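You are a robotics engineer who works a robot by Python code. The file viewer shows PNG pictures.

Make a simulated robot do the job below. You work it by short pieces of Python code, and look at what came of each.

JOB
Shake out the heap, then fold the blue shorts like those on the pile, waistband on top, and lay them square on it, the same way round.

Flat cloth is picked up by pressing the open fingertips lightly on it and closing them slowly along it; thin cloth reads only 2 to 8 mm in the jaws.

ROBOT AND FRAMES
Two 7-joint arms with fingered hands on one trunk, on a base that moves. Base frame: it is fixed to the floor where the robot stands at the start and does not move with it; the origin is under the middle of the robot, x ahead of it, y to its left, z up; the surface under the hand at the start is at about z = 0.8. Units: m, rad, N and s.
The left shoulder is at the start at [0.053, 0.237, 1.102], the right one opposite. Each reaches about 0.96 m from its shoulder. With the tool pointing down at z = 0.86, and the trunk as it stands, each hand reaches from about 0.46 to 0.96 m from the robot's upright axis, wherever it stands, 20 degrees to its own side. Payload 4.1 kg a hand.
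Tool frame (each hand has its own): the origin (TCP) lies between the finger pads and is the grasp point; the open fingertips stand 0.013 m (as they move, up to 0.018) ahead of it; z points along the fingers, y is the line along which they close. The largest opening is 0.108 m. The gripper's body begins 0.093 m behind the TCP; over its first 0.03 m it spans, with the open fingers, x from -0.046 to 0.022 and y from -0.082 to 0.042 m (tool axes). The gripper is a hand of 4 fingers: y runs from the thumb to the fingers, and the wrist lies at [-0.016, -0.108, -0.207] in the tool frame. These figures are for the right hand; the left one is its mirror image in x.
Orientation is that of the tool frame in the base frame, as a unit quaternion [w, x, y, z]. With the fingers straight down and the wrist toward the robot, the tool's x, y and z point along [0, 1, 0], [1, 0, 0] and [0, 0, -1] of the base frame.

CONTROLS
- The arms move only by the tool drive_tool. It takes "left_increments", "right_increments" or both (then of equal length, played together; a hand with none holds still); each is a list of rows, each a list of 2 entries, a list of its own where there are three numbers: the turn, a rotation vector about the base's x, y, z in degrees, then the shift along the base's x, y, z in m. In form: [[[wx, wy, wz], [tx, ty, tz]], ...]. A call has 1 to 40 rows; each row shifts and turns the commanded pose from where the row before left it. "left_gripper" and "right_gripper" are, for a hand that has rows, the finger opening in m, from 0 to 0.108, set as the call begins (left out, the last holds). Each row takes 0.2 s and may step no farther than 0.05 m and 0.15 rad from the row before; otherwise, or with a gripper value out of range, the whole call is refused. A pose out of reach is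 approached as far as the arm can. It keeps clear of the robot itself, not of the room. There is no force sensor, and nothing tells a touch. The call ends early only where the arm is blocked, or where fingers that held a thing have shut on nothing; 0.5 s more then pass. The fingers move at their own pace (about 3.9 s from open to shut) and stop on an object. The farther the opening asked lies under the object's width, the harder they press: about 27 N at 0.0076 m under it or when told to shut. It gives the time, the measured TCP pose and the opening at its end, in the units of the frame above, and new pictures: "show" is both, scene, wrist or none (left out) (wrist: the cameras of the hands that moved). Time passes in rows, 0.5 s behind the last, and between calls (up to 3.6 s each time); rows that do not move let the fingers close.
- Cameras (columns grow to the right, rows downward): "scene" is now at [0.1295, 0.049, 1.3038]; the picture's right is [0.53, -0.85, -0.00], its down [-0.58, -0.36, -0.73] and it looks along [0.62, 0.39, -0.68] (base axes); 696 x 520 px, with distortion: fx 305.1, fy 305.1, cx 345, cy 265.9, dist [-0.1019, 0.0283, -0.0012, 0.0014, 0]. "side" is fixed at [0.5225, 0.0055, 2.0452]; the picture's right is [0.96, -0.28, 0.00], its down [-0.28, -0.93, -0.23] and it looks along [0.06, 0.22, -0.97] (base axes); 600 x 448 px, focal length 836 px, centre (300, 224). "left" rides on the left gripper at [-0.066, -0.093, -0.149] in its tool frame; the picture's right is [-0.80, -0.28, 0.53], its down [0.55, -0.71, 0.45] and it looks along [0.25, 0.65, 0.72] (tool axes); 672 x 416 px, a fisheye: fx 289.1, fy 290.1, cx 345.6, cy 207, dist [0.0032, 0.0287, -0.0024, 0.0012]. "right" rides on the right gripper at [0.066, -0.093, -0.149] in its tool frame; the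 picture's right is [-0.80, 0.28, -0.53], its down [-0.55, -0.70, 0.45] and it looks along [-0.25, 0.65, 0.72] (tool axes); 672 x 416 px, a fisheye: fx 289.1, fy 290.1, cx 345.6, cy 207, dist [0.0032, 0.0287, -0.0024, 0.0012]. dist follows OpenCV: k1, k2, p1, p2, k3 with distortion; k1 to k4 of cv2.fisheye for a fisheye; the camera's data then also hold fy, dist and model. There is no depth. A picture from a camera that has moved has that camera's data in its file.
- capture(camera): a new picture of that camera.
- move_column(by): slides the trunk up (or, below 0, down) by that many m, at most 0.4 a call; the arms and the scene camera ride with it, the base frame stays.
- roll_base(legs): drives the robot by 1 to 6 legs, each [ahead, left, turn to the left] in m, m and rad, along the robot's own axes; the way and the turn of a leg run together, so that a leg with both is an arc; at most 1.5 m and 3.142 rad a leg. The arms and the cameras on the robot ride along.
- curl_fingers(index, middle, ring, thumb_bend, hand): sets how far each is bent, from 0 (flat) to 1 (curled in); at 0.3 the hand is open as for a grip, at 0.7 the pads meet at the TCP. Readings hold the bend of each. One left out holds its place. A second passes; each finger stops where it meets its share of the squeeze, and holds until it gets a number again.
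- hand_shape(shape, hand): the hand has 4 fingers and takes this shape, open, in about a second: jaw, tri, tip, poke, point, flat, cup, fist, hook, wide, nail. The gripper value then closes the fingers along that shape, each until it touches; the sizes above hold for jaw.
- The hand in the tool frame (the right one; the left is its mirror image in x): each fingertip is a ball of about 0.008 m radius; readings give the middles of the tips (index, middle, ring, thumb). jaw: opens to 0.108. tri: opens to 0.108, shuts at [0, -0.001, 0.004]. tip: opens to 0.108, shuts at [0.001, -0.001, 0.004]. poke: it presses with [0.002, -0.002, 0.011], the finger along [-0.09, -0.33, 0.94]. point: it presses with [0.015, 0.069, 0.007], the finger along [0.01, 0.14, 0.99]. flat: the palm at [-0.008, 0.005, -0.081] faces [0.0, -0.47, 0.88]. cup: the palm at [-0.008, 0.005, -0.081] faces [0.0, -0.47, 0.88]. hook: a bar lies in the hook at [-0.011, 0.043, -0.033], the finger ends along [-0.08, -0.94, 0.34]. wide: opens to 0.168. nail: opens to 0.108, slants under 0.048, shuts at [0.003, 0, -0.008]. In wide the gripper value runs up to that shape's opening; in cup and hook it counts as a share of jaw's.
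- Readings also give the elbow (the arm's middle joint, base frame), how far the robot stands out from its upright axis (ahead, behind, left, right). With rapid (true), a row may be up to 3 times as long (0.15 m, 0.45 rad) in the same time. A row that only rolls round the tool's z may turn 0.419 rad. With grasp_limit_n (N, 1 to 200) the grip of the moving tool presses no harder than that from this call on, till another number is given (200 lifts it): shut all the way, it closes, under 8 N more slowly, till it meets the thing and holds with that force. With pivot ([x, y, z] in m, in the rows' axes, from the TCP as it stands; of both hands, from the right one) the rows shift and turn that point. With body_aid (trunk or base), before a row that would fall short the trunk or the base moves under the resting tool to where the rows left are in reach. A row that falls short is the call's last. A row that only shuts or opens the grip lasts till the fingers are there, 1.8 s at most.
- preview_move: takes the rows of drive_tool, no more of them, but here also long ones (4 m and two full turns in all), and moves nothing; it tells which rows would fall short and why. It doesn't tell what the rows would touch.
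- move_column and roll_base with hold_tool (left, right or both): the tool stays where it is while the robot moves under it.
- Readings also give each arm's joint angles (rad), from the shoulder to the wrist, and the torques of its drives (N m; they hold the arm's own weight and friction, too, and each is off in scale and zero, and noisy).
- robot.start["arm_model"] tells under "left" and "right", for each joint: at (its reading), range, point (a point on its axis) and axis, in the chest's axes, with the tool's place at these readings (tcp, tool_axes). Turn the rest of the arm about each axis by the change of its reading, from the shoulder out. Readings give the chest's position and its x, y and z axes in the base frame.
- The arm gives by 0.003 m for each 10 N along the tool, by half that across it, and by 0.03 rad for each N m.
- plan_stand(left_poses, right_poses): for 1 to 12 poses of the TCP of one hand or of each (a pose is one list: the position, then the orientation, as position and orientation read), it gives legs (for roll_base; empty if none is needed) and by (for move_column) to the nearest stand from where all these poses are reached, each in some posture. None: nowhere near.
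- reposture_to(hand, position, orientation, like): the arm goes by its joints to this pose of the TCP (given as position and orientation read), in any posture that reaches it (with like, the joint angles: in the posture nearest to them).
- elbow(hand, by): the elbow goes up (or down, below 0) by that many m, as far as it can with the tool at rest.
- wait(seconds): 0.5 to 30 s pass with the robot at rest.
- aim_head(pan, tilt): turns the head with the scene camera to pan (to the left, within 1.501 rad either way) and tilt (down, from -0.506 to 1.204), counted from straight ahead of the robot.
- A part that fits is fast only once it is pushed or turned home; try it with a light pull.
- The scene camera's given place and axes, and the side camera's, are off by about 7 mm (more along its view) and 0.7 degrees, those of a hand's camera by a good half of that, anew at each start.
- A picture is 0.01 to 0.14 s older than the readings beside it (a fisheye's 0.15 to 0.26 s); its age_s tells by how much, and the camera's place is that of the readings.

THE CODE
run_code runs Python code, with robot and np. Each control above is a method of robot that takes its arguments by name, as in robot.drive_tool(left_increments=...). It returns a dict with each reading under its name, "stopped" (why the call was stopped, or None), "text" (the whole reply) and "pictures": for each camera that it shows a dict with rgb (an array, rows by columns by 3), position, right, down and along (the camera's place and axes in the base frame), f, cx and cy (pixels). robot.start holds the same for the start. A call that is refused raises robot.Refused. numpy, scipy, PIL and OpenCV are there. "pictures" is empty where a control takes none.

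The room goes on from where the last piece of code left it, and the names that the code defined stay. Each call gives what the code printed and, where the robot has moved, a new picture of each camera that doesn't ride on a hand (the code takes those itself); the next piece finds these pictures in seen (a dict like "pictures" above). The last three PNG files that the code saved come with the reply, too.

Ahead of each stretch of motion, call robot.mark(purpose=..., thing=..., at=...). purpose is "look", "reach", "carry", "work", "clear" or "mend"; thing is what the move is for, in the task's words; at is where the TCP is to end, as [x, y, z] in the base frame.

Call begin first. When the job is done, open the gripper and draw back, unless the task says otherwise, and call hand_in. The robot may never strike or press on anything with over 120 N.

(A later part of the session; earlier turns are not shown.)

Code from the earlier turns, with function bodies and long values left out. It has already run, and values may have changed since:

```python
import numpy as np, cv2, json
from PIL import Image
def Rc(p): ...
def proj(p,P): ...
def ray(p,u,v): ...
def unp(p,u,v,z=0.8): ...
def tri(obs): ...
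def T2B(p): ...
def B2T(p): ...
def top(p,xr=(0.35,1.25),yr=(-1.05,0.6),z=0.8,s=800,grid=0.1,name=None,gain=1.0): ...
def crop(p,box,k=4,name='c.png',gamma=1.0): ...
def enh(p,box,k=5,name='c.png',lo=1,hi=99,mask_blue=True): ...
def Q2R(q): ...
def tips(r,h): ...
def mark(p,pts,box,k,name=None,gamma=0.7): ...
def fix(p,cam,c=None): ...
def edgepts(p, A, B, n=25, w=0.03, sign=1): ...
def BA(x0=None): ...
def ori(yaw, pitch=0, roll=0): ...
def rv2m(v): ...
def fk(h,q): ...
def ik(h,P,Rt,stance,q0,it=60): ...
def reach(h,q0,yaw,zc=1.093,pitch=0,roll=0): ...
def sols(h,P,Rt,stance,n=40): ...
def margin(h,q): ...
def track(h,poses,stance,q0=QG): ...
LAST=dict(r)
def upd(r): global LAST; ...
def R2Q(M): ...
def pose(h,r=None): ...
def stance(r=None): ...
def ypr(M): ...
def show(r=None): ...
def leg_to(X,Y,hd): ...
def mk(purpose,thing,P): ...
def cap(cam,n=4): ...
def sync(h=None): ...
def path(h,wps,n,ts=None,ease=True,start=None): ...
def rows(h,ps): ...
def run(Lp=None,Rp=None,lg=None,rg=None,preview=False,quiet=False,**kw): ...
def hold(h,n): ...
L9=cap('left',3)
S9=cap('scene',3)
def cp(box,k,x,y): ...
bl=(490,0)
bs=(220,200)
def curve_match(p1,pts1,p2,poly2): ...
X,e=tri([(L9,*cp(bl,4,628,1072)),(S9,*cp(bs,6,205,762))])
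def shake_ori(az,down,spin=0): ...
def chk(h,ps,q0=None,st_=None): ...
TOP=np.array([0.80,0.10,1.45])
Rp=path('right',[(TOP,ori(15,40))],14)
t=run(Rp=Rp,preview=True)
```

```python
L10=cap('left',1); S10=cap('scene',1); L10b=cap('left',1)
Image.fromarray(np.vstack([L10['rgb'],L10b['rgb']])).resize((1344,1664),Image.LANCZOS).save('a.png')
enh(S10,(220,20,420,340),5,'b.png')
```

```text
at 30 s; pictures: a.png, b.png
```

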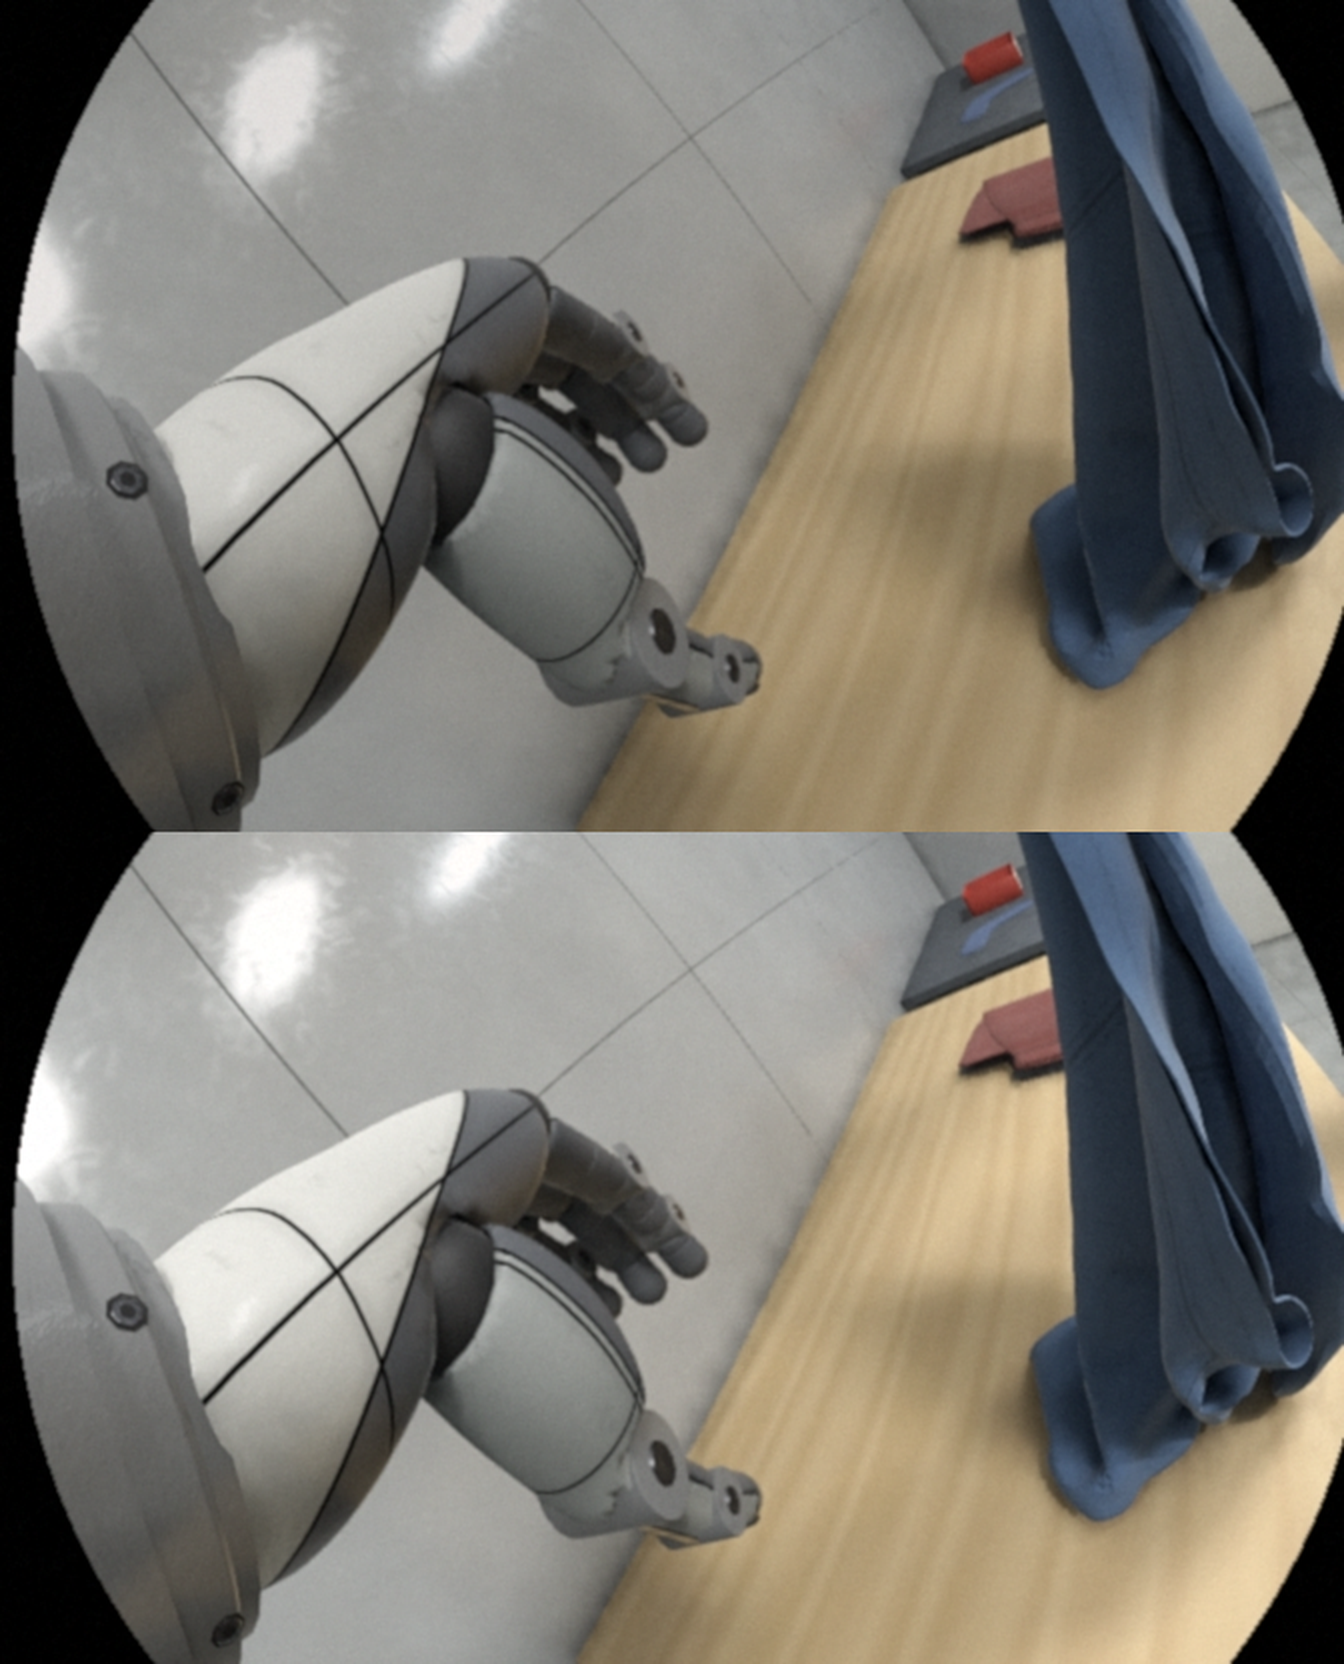

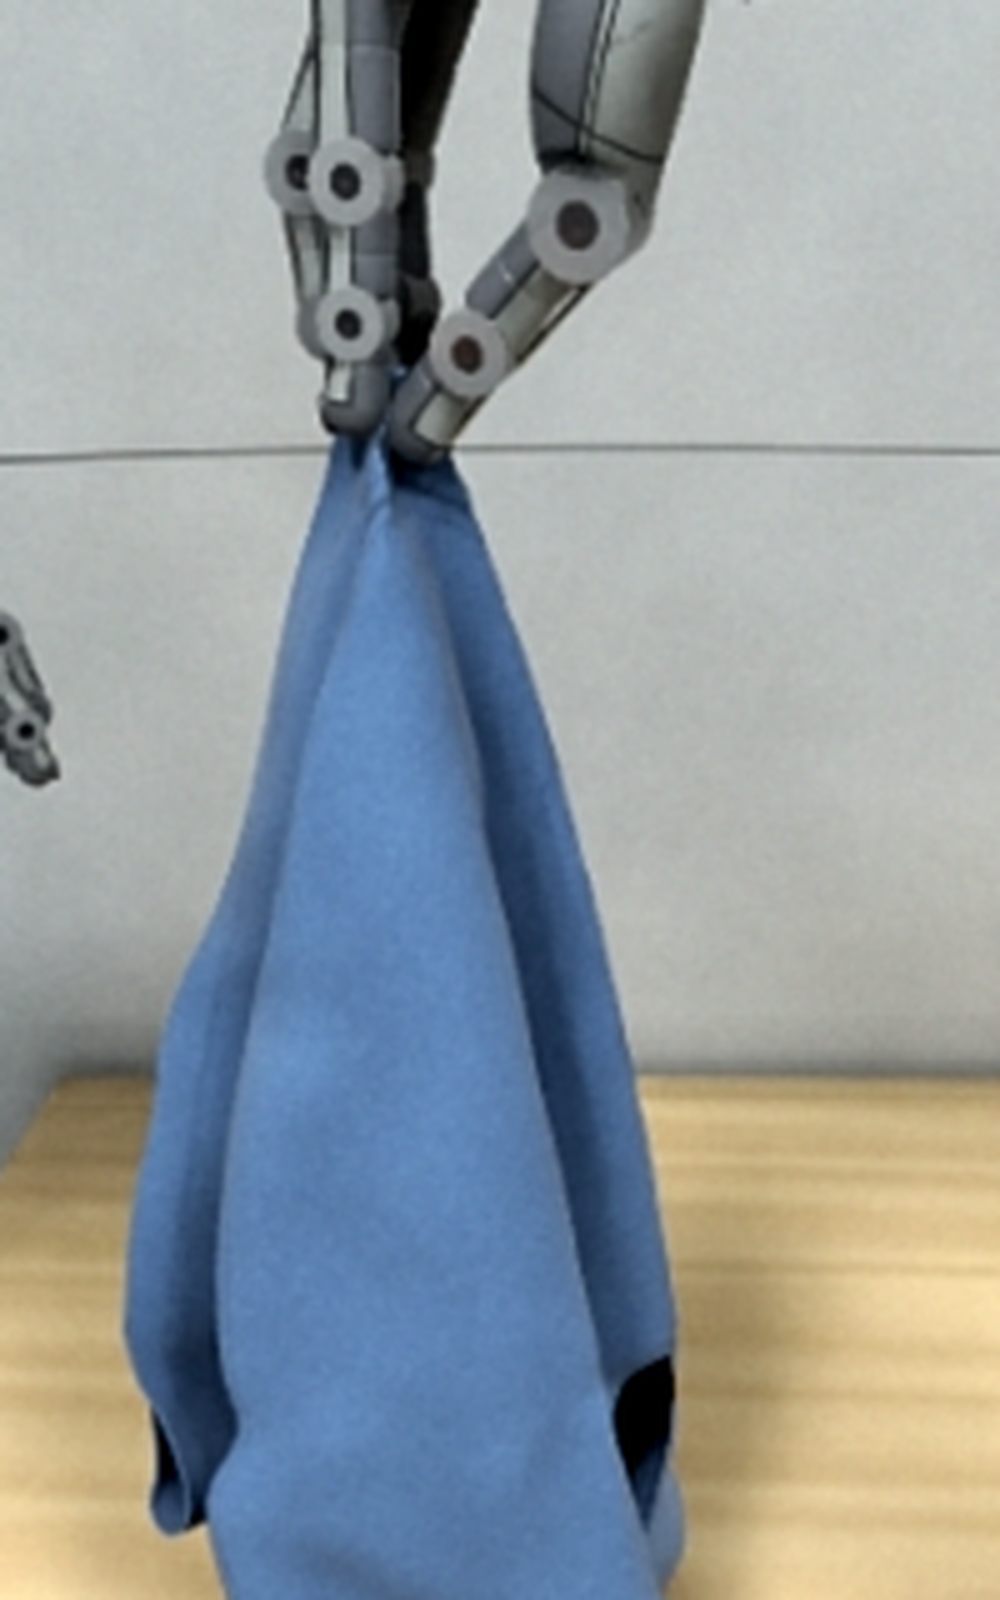

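```python
Rp=[((0.57,0.33-0.52*t,1.36-0.53*t),ori(85,35*(1-t))) for t in np.linspace(0,1,4)]
Lp=[((0.93,0.33-0.52*t,1.36-0.53*t),ori(-75,35*(1-t),0)) for t in np.linspace(0,1,4)]
s_=list(stance()); s_[3]=1.23
print([(round(x[0],3),round(x[1],2)) for x in track('right',Rp,s_)],[(round(x[0],3),round(x[1],2)) for x in track('left',Lp,s_,np.array(LAST['left_joint angles']))])
r=upd(robot.move_column(by=0.14)); sync(); show()
TOP=np.array([0.80,0.10,1.45])
Rp=path('right',[(TOP,ori(15,35))],14)
t=run(Rp=Rp,preview=True)
if 'every row is in reach' in t: run(Rp=Rp)
```

```text
[(np.float64(0.0), np.float64(0.3)), (np.float64(0.0), np.float64(0.6)), (np.float64(0.0), np.float64(0.68)), (np.float64(0.0), np.float64(0.87))] [(np.float64(0.012), np.float64(0.03)), (np.float64(0.02), np.float64(0.03)), (np.float64(0.086), np.float64(0.03)), (np.float64(0.295), np.float64(0.03))]
t 32.7 stance [  0.098   0.119 -34.965   1.234]
left [0.8011 0.3703 1.2584] [-54.8  24.9  -0.2] w 0.072 q [-0.63  1.39  1.24  1.93  1.96 -1.14 -0.23] bend [0.44, 0.44, 0.44, 0.43]
right [0.6411 0.1599 1.4186] [69.6 24.7  0.1] w 0.0 q [ 1.92  0.21 -0.71  1.41  1.9  -1.03 -0.07] bend [0.71, 0.71, 0.71, 0.66]
right_increments max step 0.016 max turn 0.089 n 14
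every row is in reach
right err mm [-0.3 -0.5  0.9]
t 36.2 stance [  0.098   0.119 -34.965   1.234]
left [0.8008 0.3705 1.2592] [-54.8  25.   -0.1] w 0.072 q [-0.63  1.39  1.24  1.93  1.96 -1.14 -0.22] bend [0.44, 0.44, 0.44, 0.43]
right [0.7997 0.0995 1.4509] [15.5 35.4 -0.2] w 0.0 q [ 2.08  0.19 -1.1   1.29  1.   -0.88  1.03] bend [0.71, 0.71, 0.71, 0.66]
at 36 s; pictures: scene, side
```

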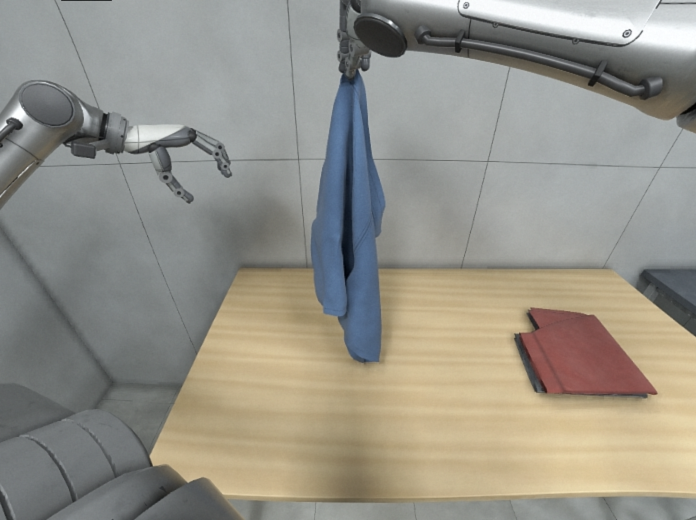

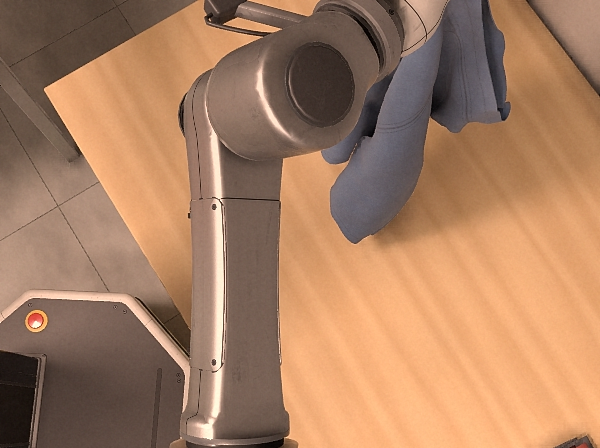

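```python
L10=cap('left',2); S10=cap('scene',2); D10=cap('side',2); R10=cap('right',2)
Image.fromarray(np.vstack([L10['rgb'],R10['rgb']])).resize((1344,1664),Image.LANCZOS).save('a.png')
enh(S10,(270,60,430,380),5,'b.png'); enh(D10,(300,0,560,260),4,'c.png')
```

```text
at 41 s; pictures: a.png, b.png, c.png
```

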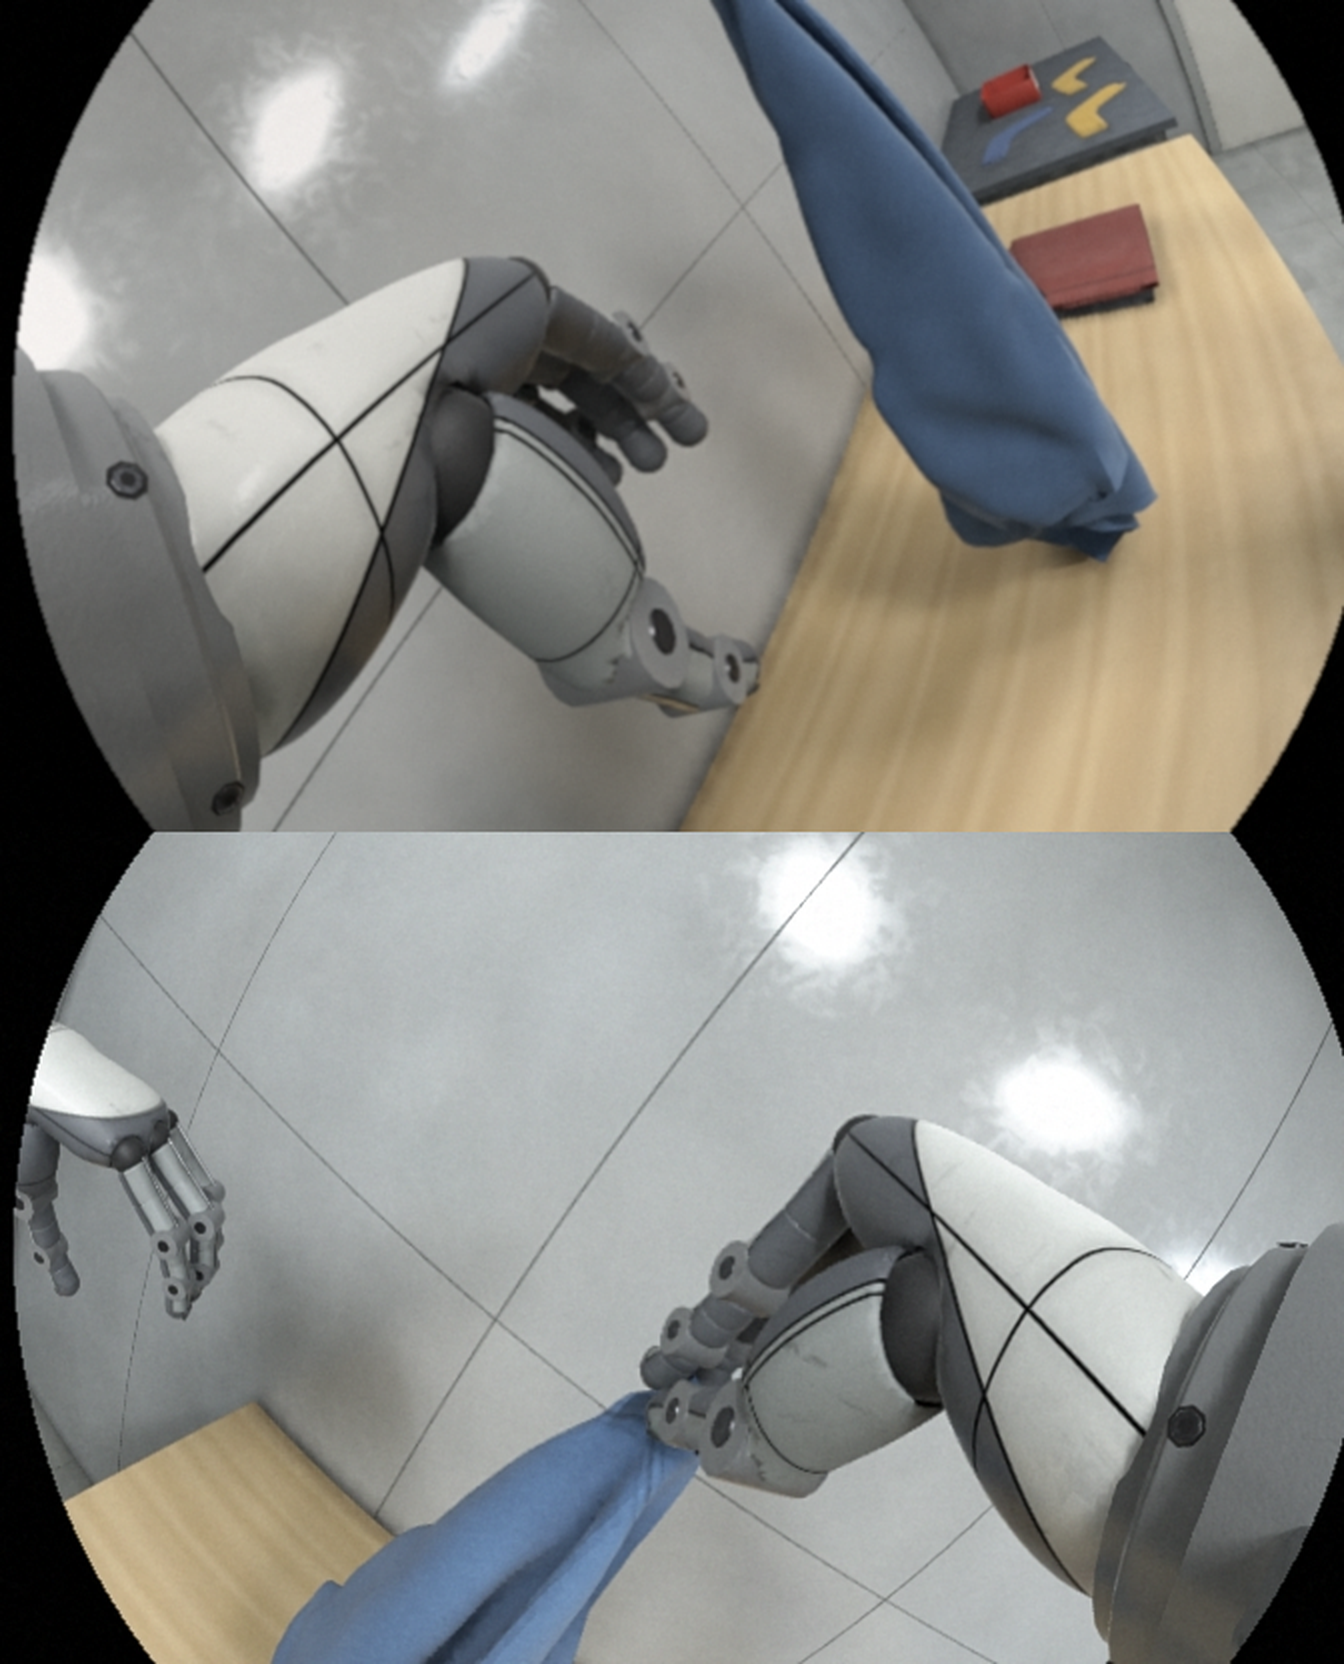

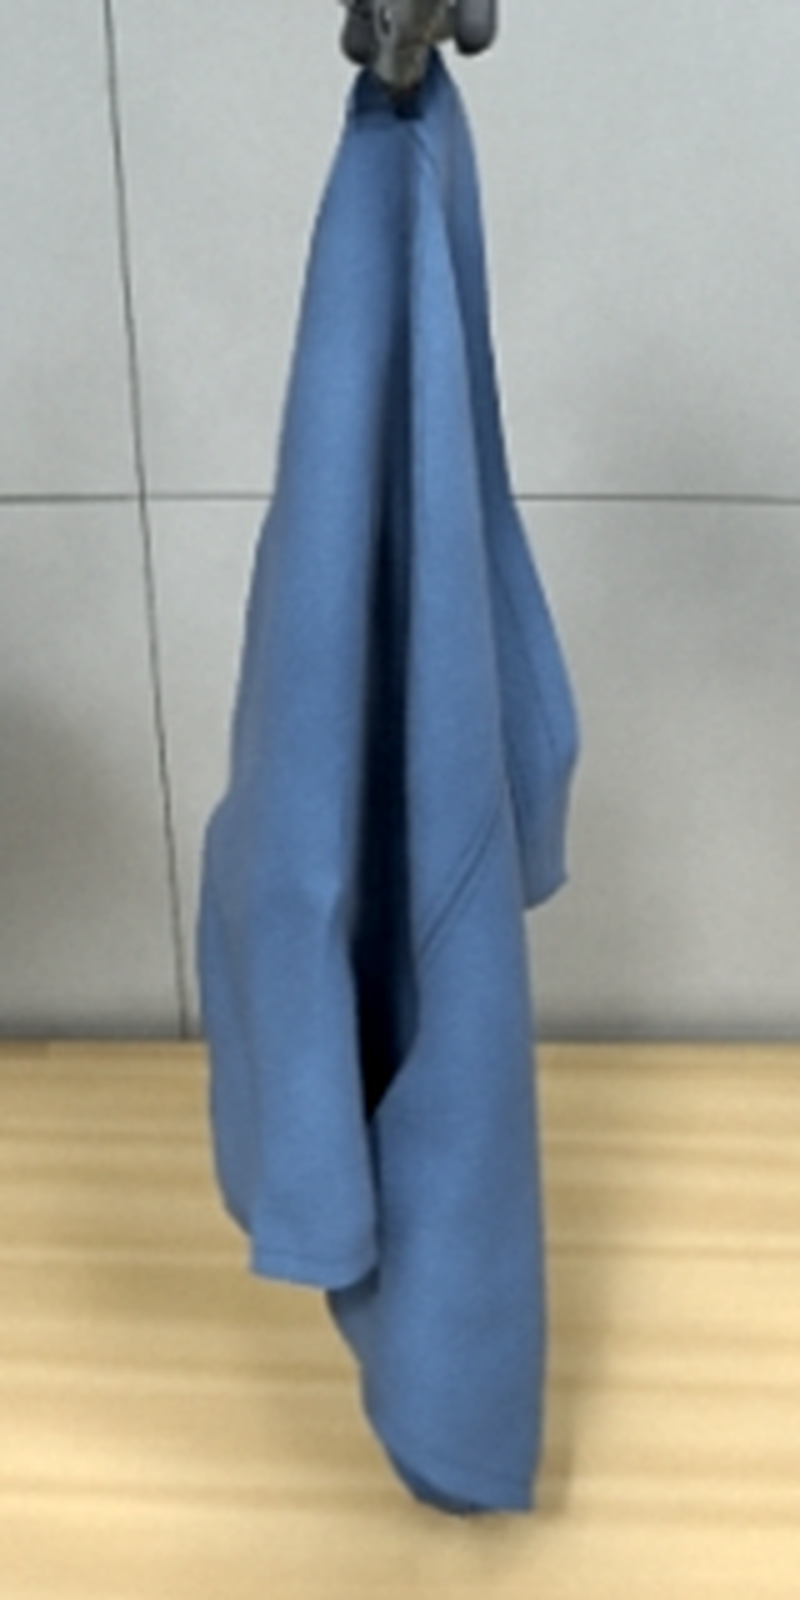

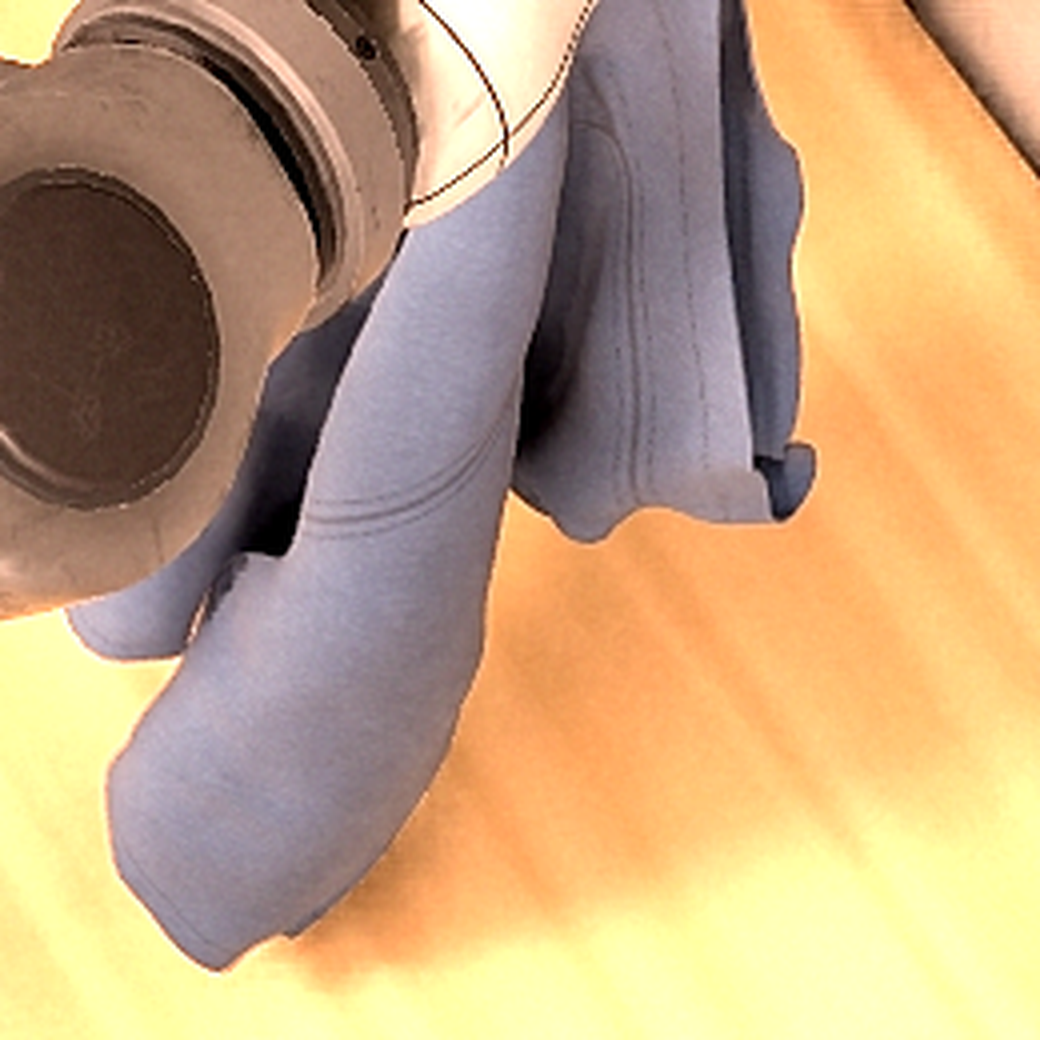

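```python
bd=(300,0); bs=(270,60)
X,e=tri([(D10,*cp(bd,4,783,520)),(S10,*cp(bs,5,566,884))]); B10=B2T(X); print(B10,e)
print('near layer edge'); curve_match(D10,[cp(bd,4,*a) for a in[(765,480),(750,440),(740,370),(728,250),(720,120)]],S10,[cp(bs,5,*a) for a in[(566,884),(565,800),(553,765),(535,660),(500,520),(490,400)]])
print('far layer edge'); curve_match(D10,[cp(bd,4,*a) for a in[(815,460),(797,420),(792,270),(803,190)]],S10,[cp(bs,5,*a) for a in[(566,884),(567,800),(579,745),(560,650),(520,520),(495,400)]])
for a in[(640,506),(590,542),(520,490)]: print(a,[B2T(unp(D10,*cp(bd,4,*a),z)).round(3) for z in(1.03,1.06,1.09)])
for a in[(527,908)]: print(a,[B2T(unp(S10,*cp(bs,5,*a),z)).round(3) for z in(1.06,1.08,1.1)])
for P,O in(((0.62,0.14,1.45),ori(105,25)),((0.6,0.16,1.45),ori(115,25)),((0.6,0.2,1.45),ori(115,20)),((0.58,0.2,1.45),ori(125,20))):
    chk('right',path('right',[(P,O)],8))
for P in((0.64,0.28,1.1),(0.62,0.32,1.1)):
  for az in(-100,-120):
    for dn in(15,35):
        print(P,az,dn,end=' '); chk('left',path('left',[(P,shake_ori(az,dn))],6))
```

```text
[0.87968051 0.01537759 1.1019124 ] [0.0003, 0.0003]
near layer edge
   [0.864 0.02  1.147] [0.0002, 0.0002]
   [0.857 0.028 1.172] [0.0001, 0.0001]
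   [0.849 0.037 1.214] [0.0002, 0.0002]
   [0.842 0.052 1.268] [0.0004, 0.0004]
   [0.831 0.064 1.332] [0.0008, 0.0008]
far layer edge
   [0.88  0.018 1.145] [0.0002, 0.0002]
   [0.861 0.021 1.197] [0.0002, 0.0002]
   [0.856 0.041 1.262] [0.0002, 0.0002]
   [0.857 0.05  1.29 ] [0.0001, 0.0001]
(640, 506) [array([0.873, 0.055, 1.03 ]), array([0.862, 0.049, 1.06 ]), array([0.851, 0.044, 1.09 ])]
(590, 542) [array([0.852, 0.054, 1.03 ]), array([0.842, 0.048, 1.06 ]), array([0.831, 0.042, 1.09 ])]
(520, 490) [array([0.843, 0.08 , 1.03 ]), array([0.833, 0.074, 1.06 ]), array([0.823, 0.067, 1.09 ])]
(527, 908) [array([0.93 , 0.028, 1.06 ]), array([0.895, 0.032, 1.08 ]), array([0.86 , 0.035, 1.1  ])]
right err 0.001 margin 0.17 q_end [ 2.21 -0.14  0.01  0.37  1.87 -1.84 -0.91] elbow [ 0.37 -0.08  1.44] wrist [ 0.68 -0.03  1.59]
right err 0.011 margin 0.03 q_end [ 2.24 -0.22  0.34  0.36  1.64 -1.98 -0.96] elbow [ 0.37 -0.06  1.44] wrist [ 0.68 -0.    1.59]
right err 0.021 margin 0.06 q_end [ 2.31 -0.27  0.36  0.36  1.57 -1.94 -0.96] elbow [ 0.36 -0.03  1.44] wrist [0.66 0.04 1.6 ]
right err 0.029 margin 0.03 q_end [ 2.3  -0.23  0.04  0.37  1.95 -1.98 -1.03] elbow [ 0.36 -0.04  1.45] wrist [0.66 0.06 1.6 ]
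(0.64, 0.28, 1.1) -100 15 left err 0.000 margin 0.12 q_end [-0.9   0.91  0.88  2.39  2.12 -0.6   0.62] elbow [0.26 0.65 1.12] wrist [0.57 0.5  1.14]
(0.64, 0.28, 1.1) -100 35 left err 0.005 margin 0.03 q_end [-1.12  1.11  0.99  2.48  1.78 -0.53  0.85] elbow [0.28 0.67 1.22] wrist [0.57 0.48 1.2 ]
(0.64, 0.28, 1.1) -120 15 left err 0.000 margin 0.40 q_end [-0.74  1.05  0.84  2.12  2.46 -0.97  0.31] elbow [0.33 0.64 1.12] wrist [0.65 0.51 1.14]
(0.64, 0.28, 1.1) -120 35 left err 0.000 margin 0.25 q_end [-0.84  1.14  0.96  2.26  2.19 -0.93  0.41] elbow [0.33 0.65 1.17] wrist [0.63 0.49 1.21]
(0.62, 0.32, 1.1) -100 15 left err 0.000 margin 0.17 q_end [-0.92  0.79  0.99  2.35  2.22 -0.77  0.53] elbow [0.22 0.64 1.1 ] wrist [0.55 0.54 1.14]
(0.62, 0.32, 1.1) -100 35 left err 0.000 margin 0.04 q_end [-0.97  0.88  1.07  2.48  1.86 -0.83  0.75] elbow [0.23 0.65 1.14] wrist [0.54 0.52 1.21]
(0.62, 0.32, 1.1) -120 15 left err 0.000 margin 0.36 q_end [-0.79  0.97  0.93  2.09  2.49 -1.1   0.28] elbow [0.3  0.64 1.11] wrist [0.63 0.55 1.14]
(0.62, 0.32, 1.1) -120 35 left err 0.000 margin 0.27 q_end [-0.88  1.04  1.05  2.24  2.24 -1.06  0.35] elbow [0.3  0.66 1.15] wrist [0.61 0.53 1.21]
at 41 s; pictures: none, as the robot has not moved
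```

```python
TOP=np.array([0.60,0.16,1.43]); OT=ori(95,28)
Rp=path('right',[((0.69,0.13,1.45),ori(55,32)),(TOP,OT)],18)
chk('right',Rp)
Bp=TOP+[0.117*np.cos(np.radians(35)),0.117*np.sin(np.radians(35)),-0.35]; print(Bp)
for az in(-130,-145,-160):
    O=shake_ori(az,20); pre=Bp-0.14*O[:,2]
    chk('left',path('left',[(pre,O),(Bp,O)],8))
O=shake_ori(-140,20); preL=Bp-0.17*O[:,2]+[0,0.02,0.02]
Lp=path('left',[(preL,O)],18); print(preL)
t=run(Lp=Lp,Rp=Rp,preview=True)
```

```text
right err 0.000 margin 0.45 q_end [ 1.91  0.05 -0.47  1.11  2.16 -1.37 -0.54] elbow [ 0.4  -0.19  1.37] wrist [ 0.63 -0.03  1.56]
[0.69584079 0.22710844 1.08      ]
left err 0.000 margin 0.26 q_end [-0.48  1.32  0.51  1.91  2.56 -0.97  0.12] elbow [0.44 0.62 1.16] wrist [0.74 0.45 1.14]
left err 0.000 margin 0.28 q_end [-0.2   1.32  0.33  1.74  2.58 -1.29  0.05] elbow [0.49 0.59 1.15] wrist [0.79 0.43 1.14]
left err 0.000 margin 0.04 q_end [ 0.07  1.29  0.15  1.58  2.58 -1.58  0.  ] elbow [0.54 0.55 1.14] wrist [0.84 0.4  1.14]
[0.81821466 0.34979231 1.15814342]
left_increments max step 0.007 max turn 0.09 n 18
right_increments max step 0.015 max turn 0.1 n 18
every row is in reach
at 41 s; pictures: scene, side
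```

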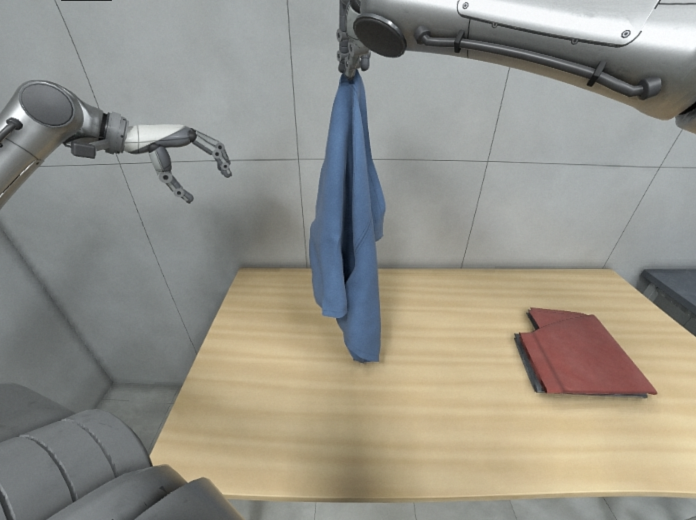

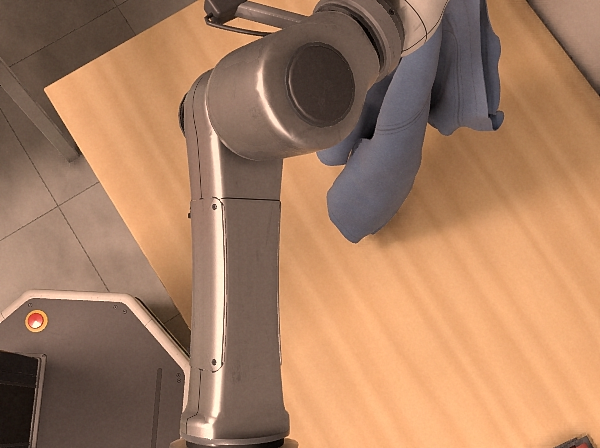

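```python
Rp=path('right',[((0.70,0.13,1.475),ori(55,32)),(TOP+[0,0,0.035],OT),(TOP,OT)],20,ts=[0.42,0.85,1])
Lp=path('left',[(preL,O)],20)
t=run(Lp=Lp,Rp=Rp,preview=True)
mk('reach','blue shorts, second waistband corner',preL)
if 'every row is in reach' in t: run(Lp=Lp,Rp=Rp)
```

```text
left_increments max step 0.007 max turn 0.081 n 20
right_increments max step 0.02 max turn 0.105 n 20
every row is in reach
left err mm [-1.9  0.2  2.1]
right err mm [-0.7  0.   1.5]
t 46.0 stance [  0.098   0.119 -34.965   1.234]
left [0.8163 0.35   1.1602] [-49.9   0.3 -70.1] w 0.072 q [ 0.12  1.41  0.33  1.12  2.54 -1.73  0.07] bend [0.44, 0.44, 0.44, 0.43]
right [0.5993 0.16   1.4315] [95.2 28.3 -0.1] w 0.0 q [ 1.9   0.08 -0.49  1.17  2.19 -1.34 -0.52] bend [0.71, 0.71, 0.71, 0.66]
at 46 s; pictures: scene, side
```

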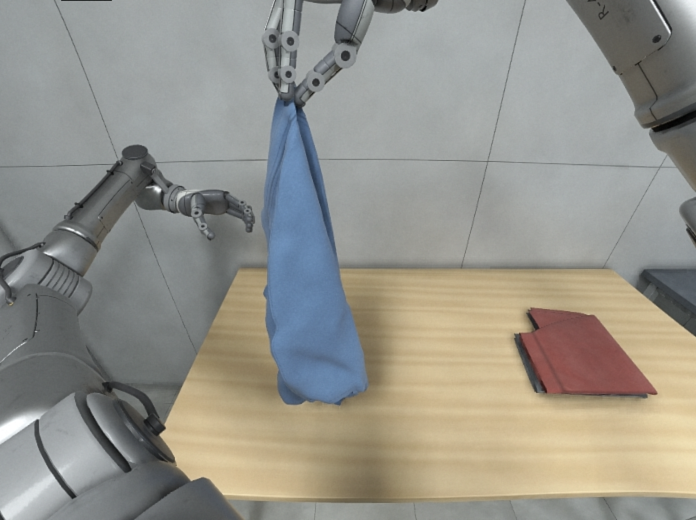

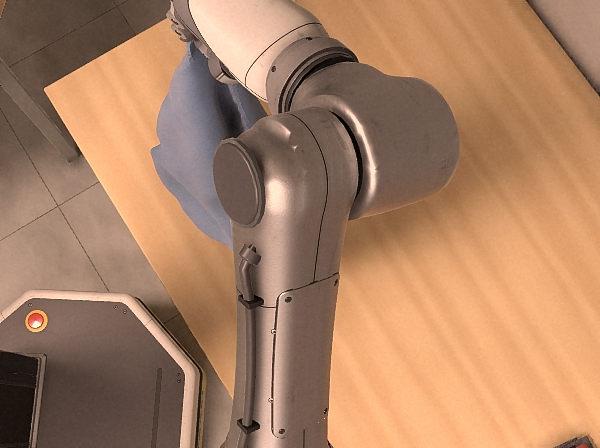

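```python
L11=cap('left',1); S11=cap('scene',1); D11=cap('side',1); R11=cap('right',1)
Image.fromarray(np.vstack([L11['rgb'],R11['rgb']])).resize((1344,1664),Image.LANCZOS).save('a.png')
Image.fromarray(np.hstack([enh(S11,(220,170,400,420),4,None),enh(D11,(130,0,330,250),4,None)])).save('b.png')
```

```text
at 47 s; pictures: a.png, b.png
```

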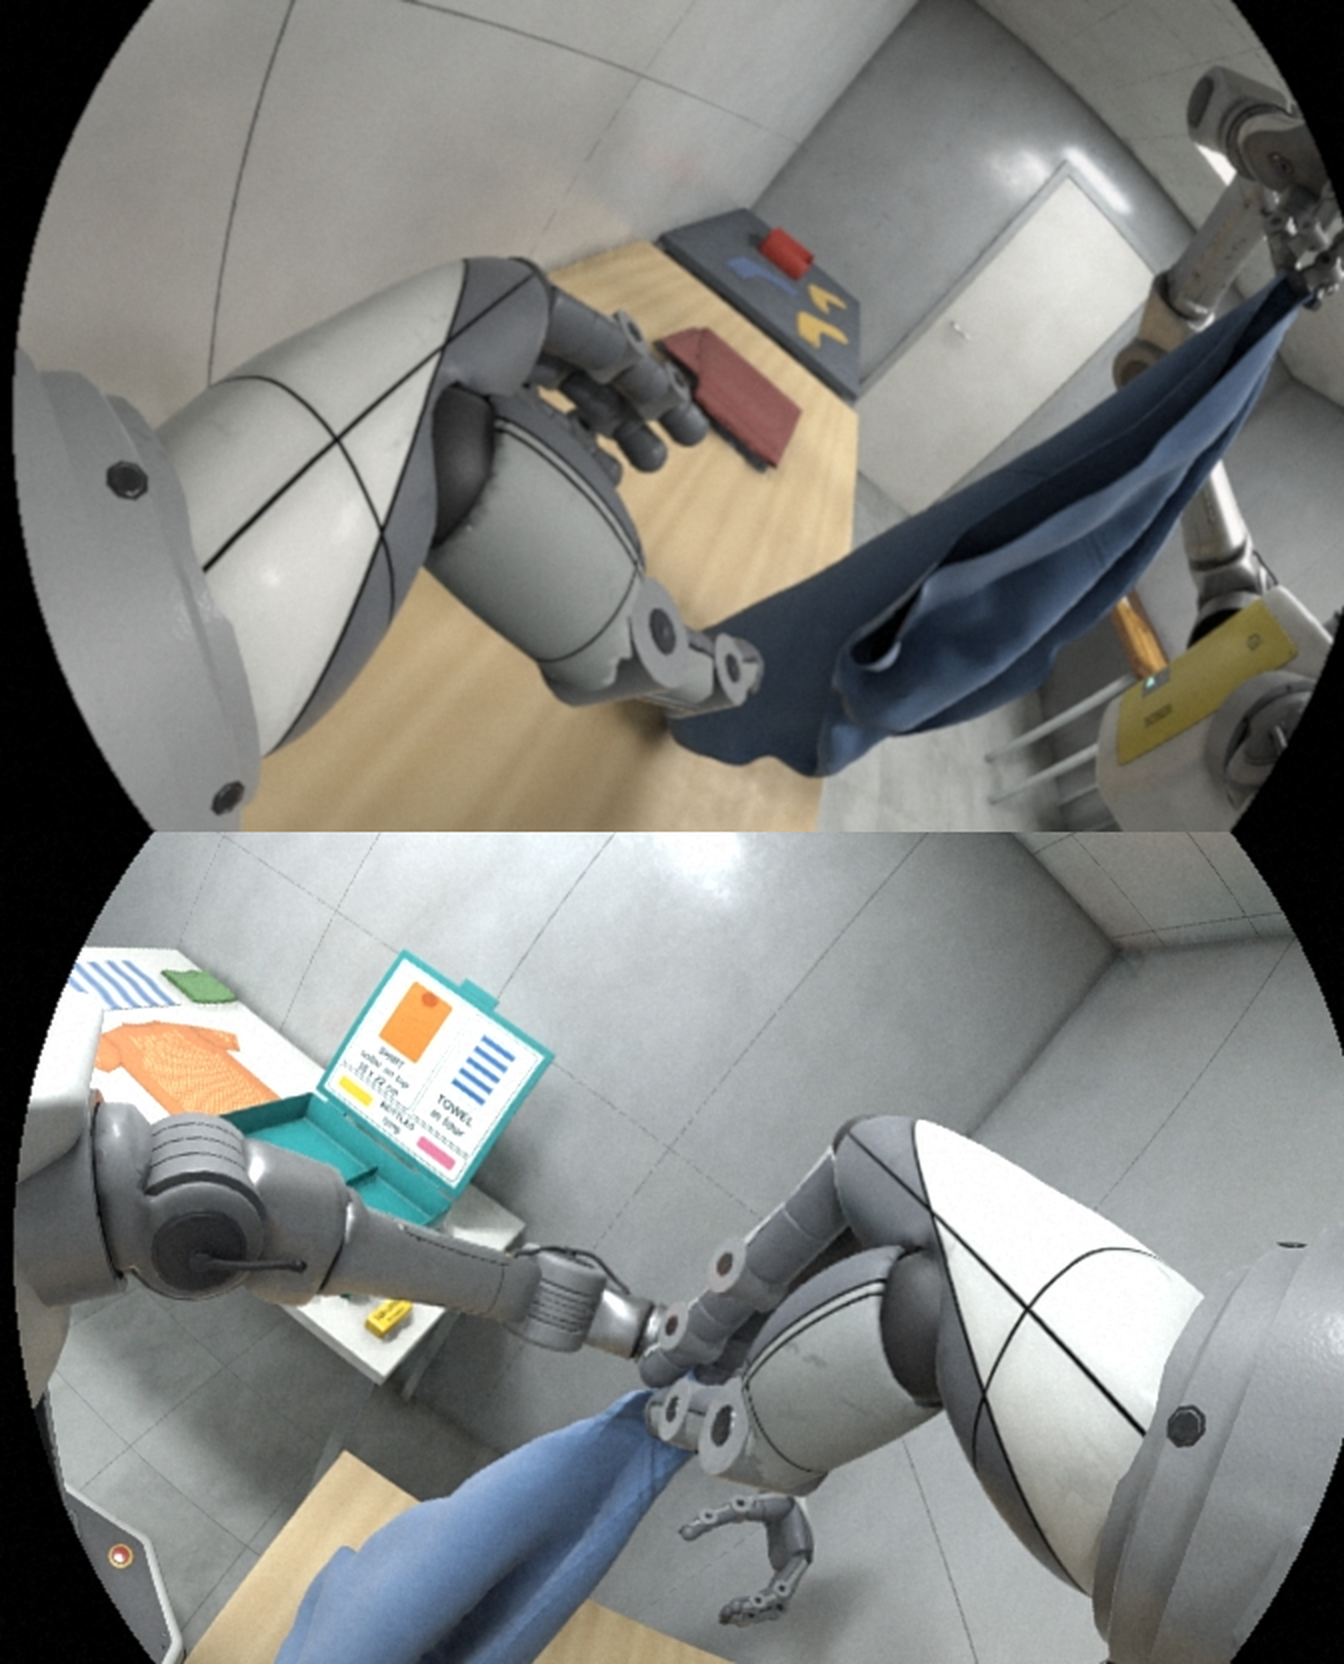

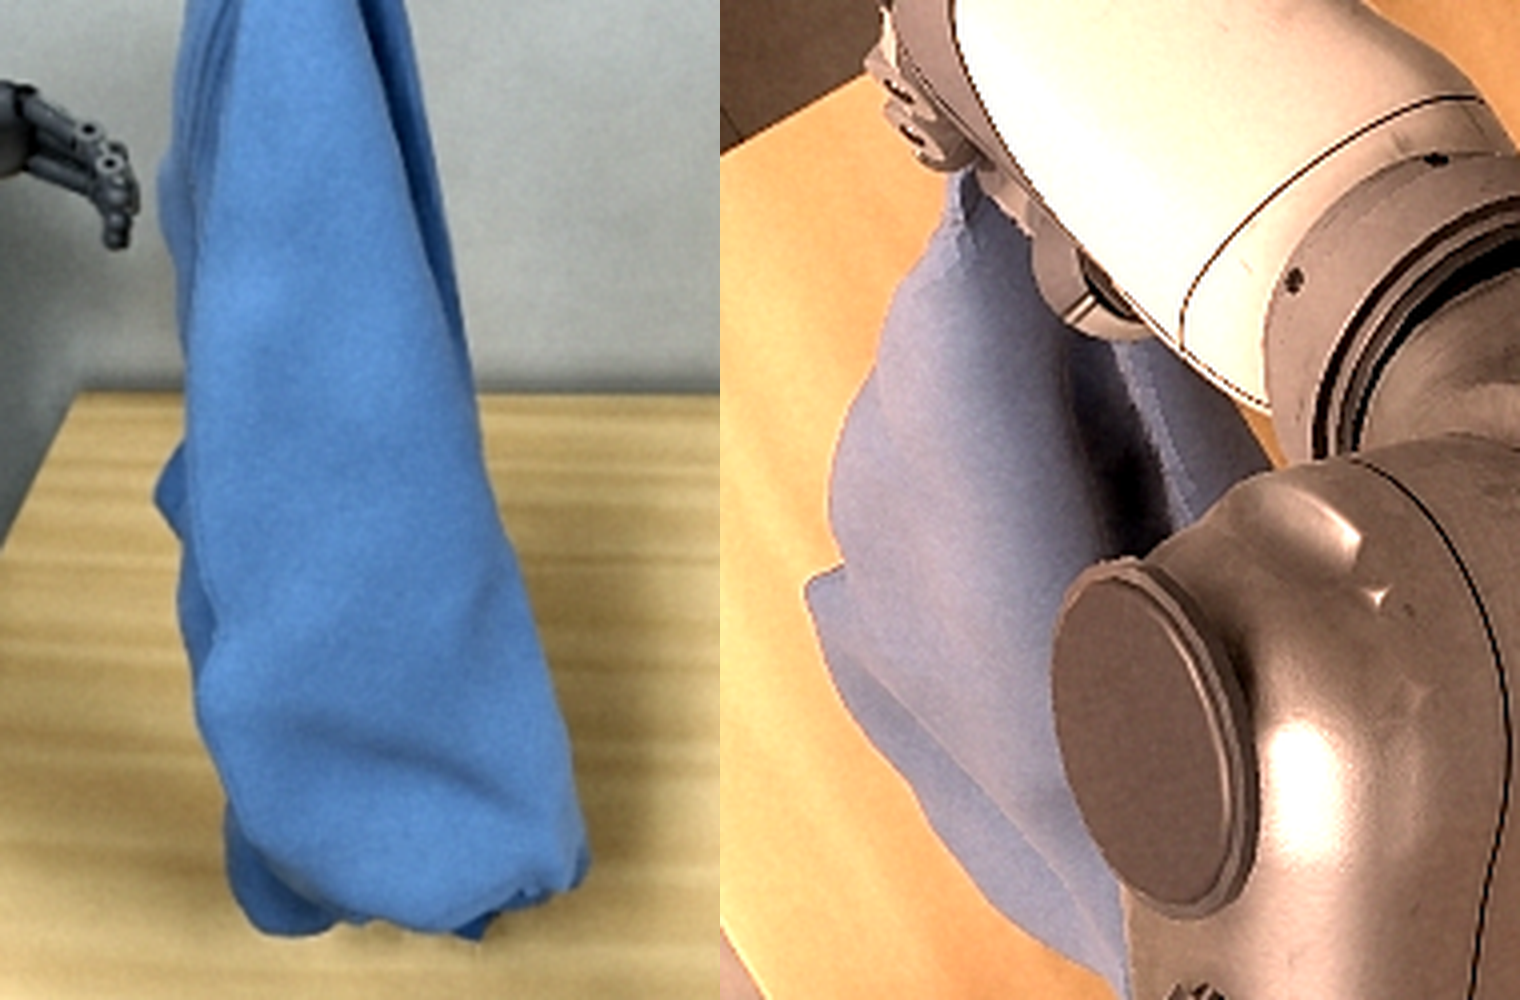

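```python
L11=cap('left',2)
enh(L11,(390,250,520,400),8,'a.png')
PR=pose('right')[0]
def onsphere(p,u,v,C,rad):
    o=B2T(p['position']); d=B2T(ray(p,u,v)); b=(o-C)@d; c=(o-C)@(o-C)-rad**2; s=np.sqrt(max(b*b-c,0)); return o+(-b-s)*d,o+(-b+s)*d
print(B2T(L11['position']))
for rad in(0.36,0.368,0.376): print(np.round(onsphere(L11,429,333,PR,rad),3))
for X in onsphere(L11,429,333,PR,0.368): print(proj(S11,T2B(X)),proj(R11,T2B(X)),proj(D11,T2B(X)))
```

```text
[0.84727305 0.49495995 1.27090024]
[[0.733 0.341 1.15 ]
 [0.692 0.286 1.107]]
[[0.756 0.372 1.175]
 [0.669 0.255 1.083]]
[[0.771 0.392 1.19 ]
 [0.654 0.235 1.067]]
[207.00591174 234.20895567] [336.72783201 341.60175908] [244.76002448 -83.75423898]
[262.58734538 300.57929235] [255.31443134 391.87200123] [238.77149558  65.55387986]
at 47 s; pictures: a.png
```

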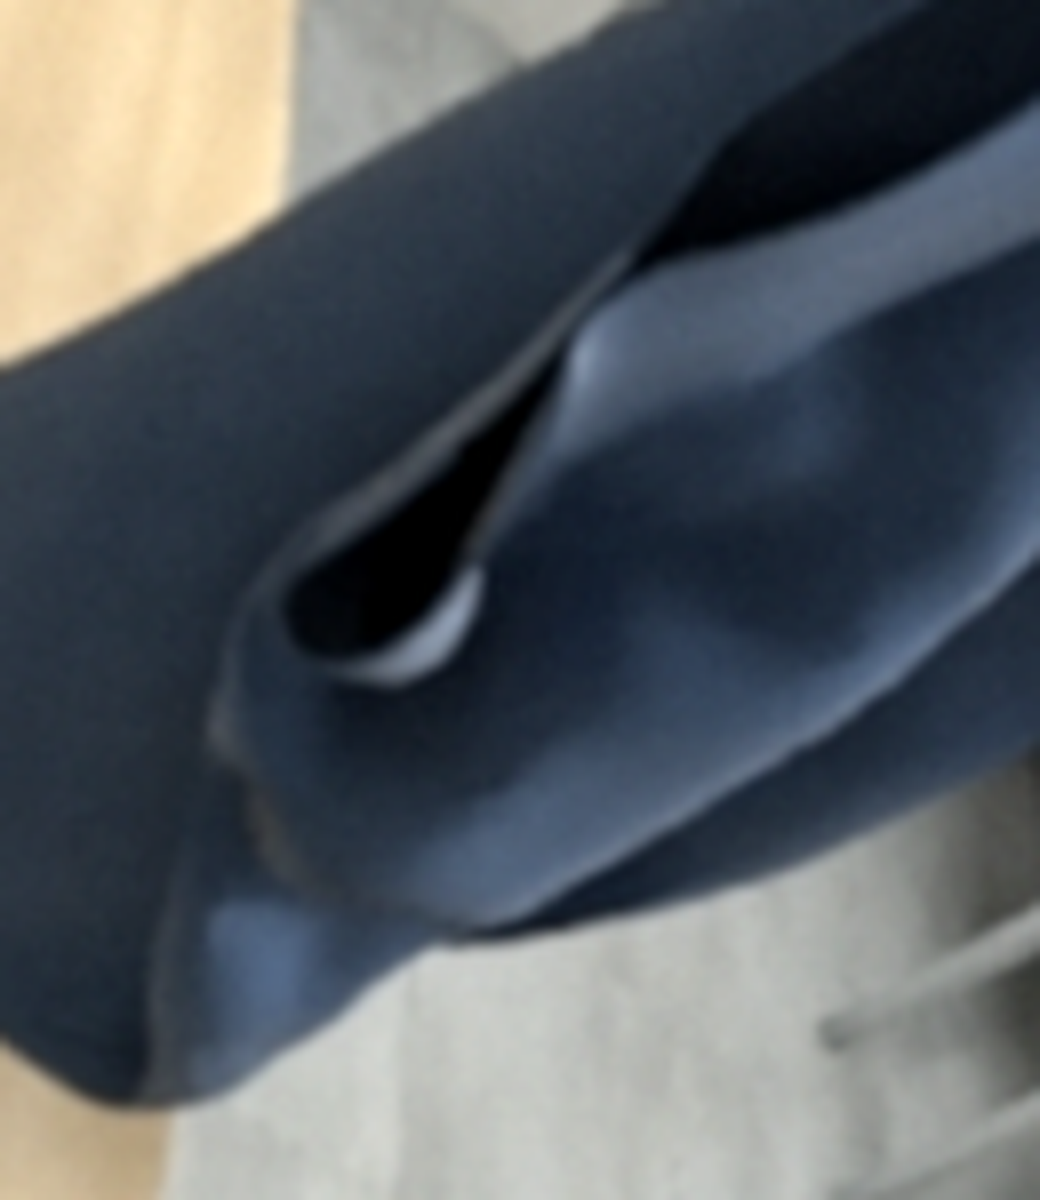

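```python
Bc=np.array([0.675,0.263,1.09]); O=shake_ori(-135,20)
G=Bc+[0,0,0.02]+0.022*O[:,2]
Lp=path('left',[(G-0.075*O[:,2],O)],6)
mk('reach','blue shorts, second waistband corner',G)
t=run(Lp=Lp,preview=True)
if 'every row is in reach' in t: run(Lp=Lp,lg=0.06)
L12=cap('left',2); S12=cap('scene',2)
enh(L12,(280,170,520,400),5,'a.png'); enh(S12,(200,220,320,340),8,'b.png')
```

```text
left_increments max step 0.026 max turn 0.018 n 6
every row is in reach
left err mm [-3.4 -0.6  2.9]
t 48.4 stance [  0.098   0.119 -34.965   1.234]
left [0.7068 0.2976 1.131 ] [-45.    0.4 -70. ] w 0.0594 q [-0.38  1.2   0.74  1.78  2.48 -1.37  0.26] bend [0.48, 0.48, 0.48, 0.49]
right [0.5989 0.1596 1.431 ] [95.2 28.3  0. ] w 0.0 q [ 1.9   0.08 -0.49  1.17  2.19 -1.34 -0.52] bend [0.71, 0.71, 0.71, 0.66]
at 49 s; pictures: scene, side, a.png, b.png
```

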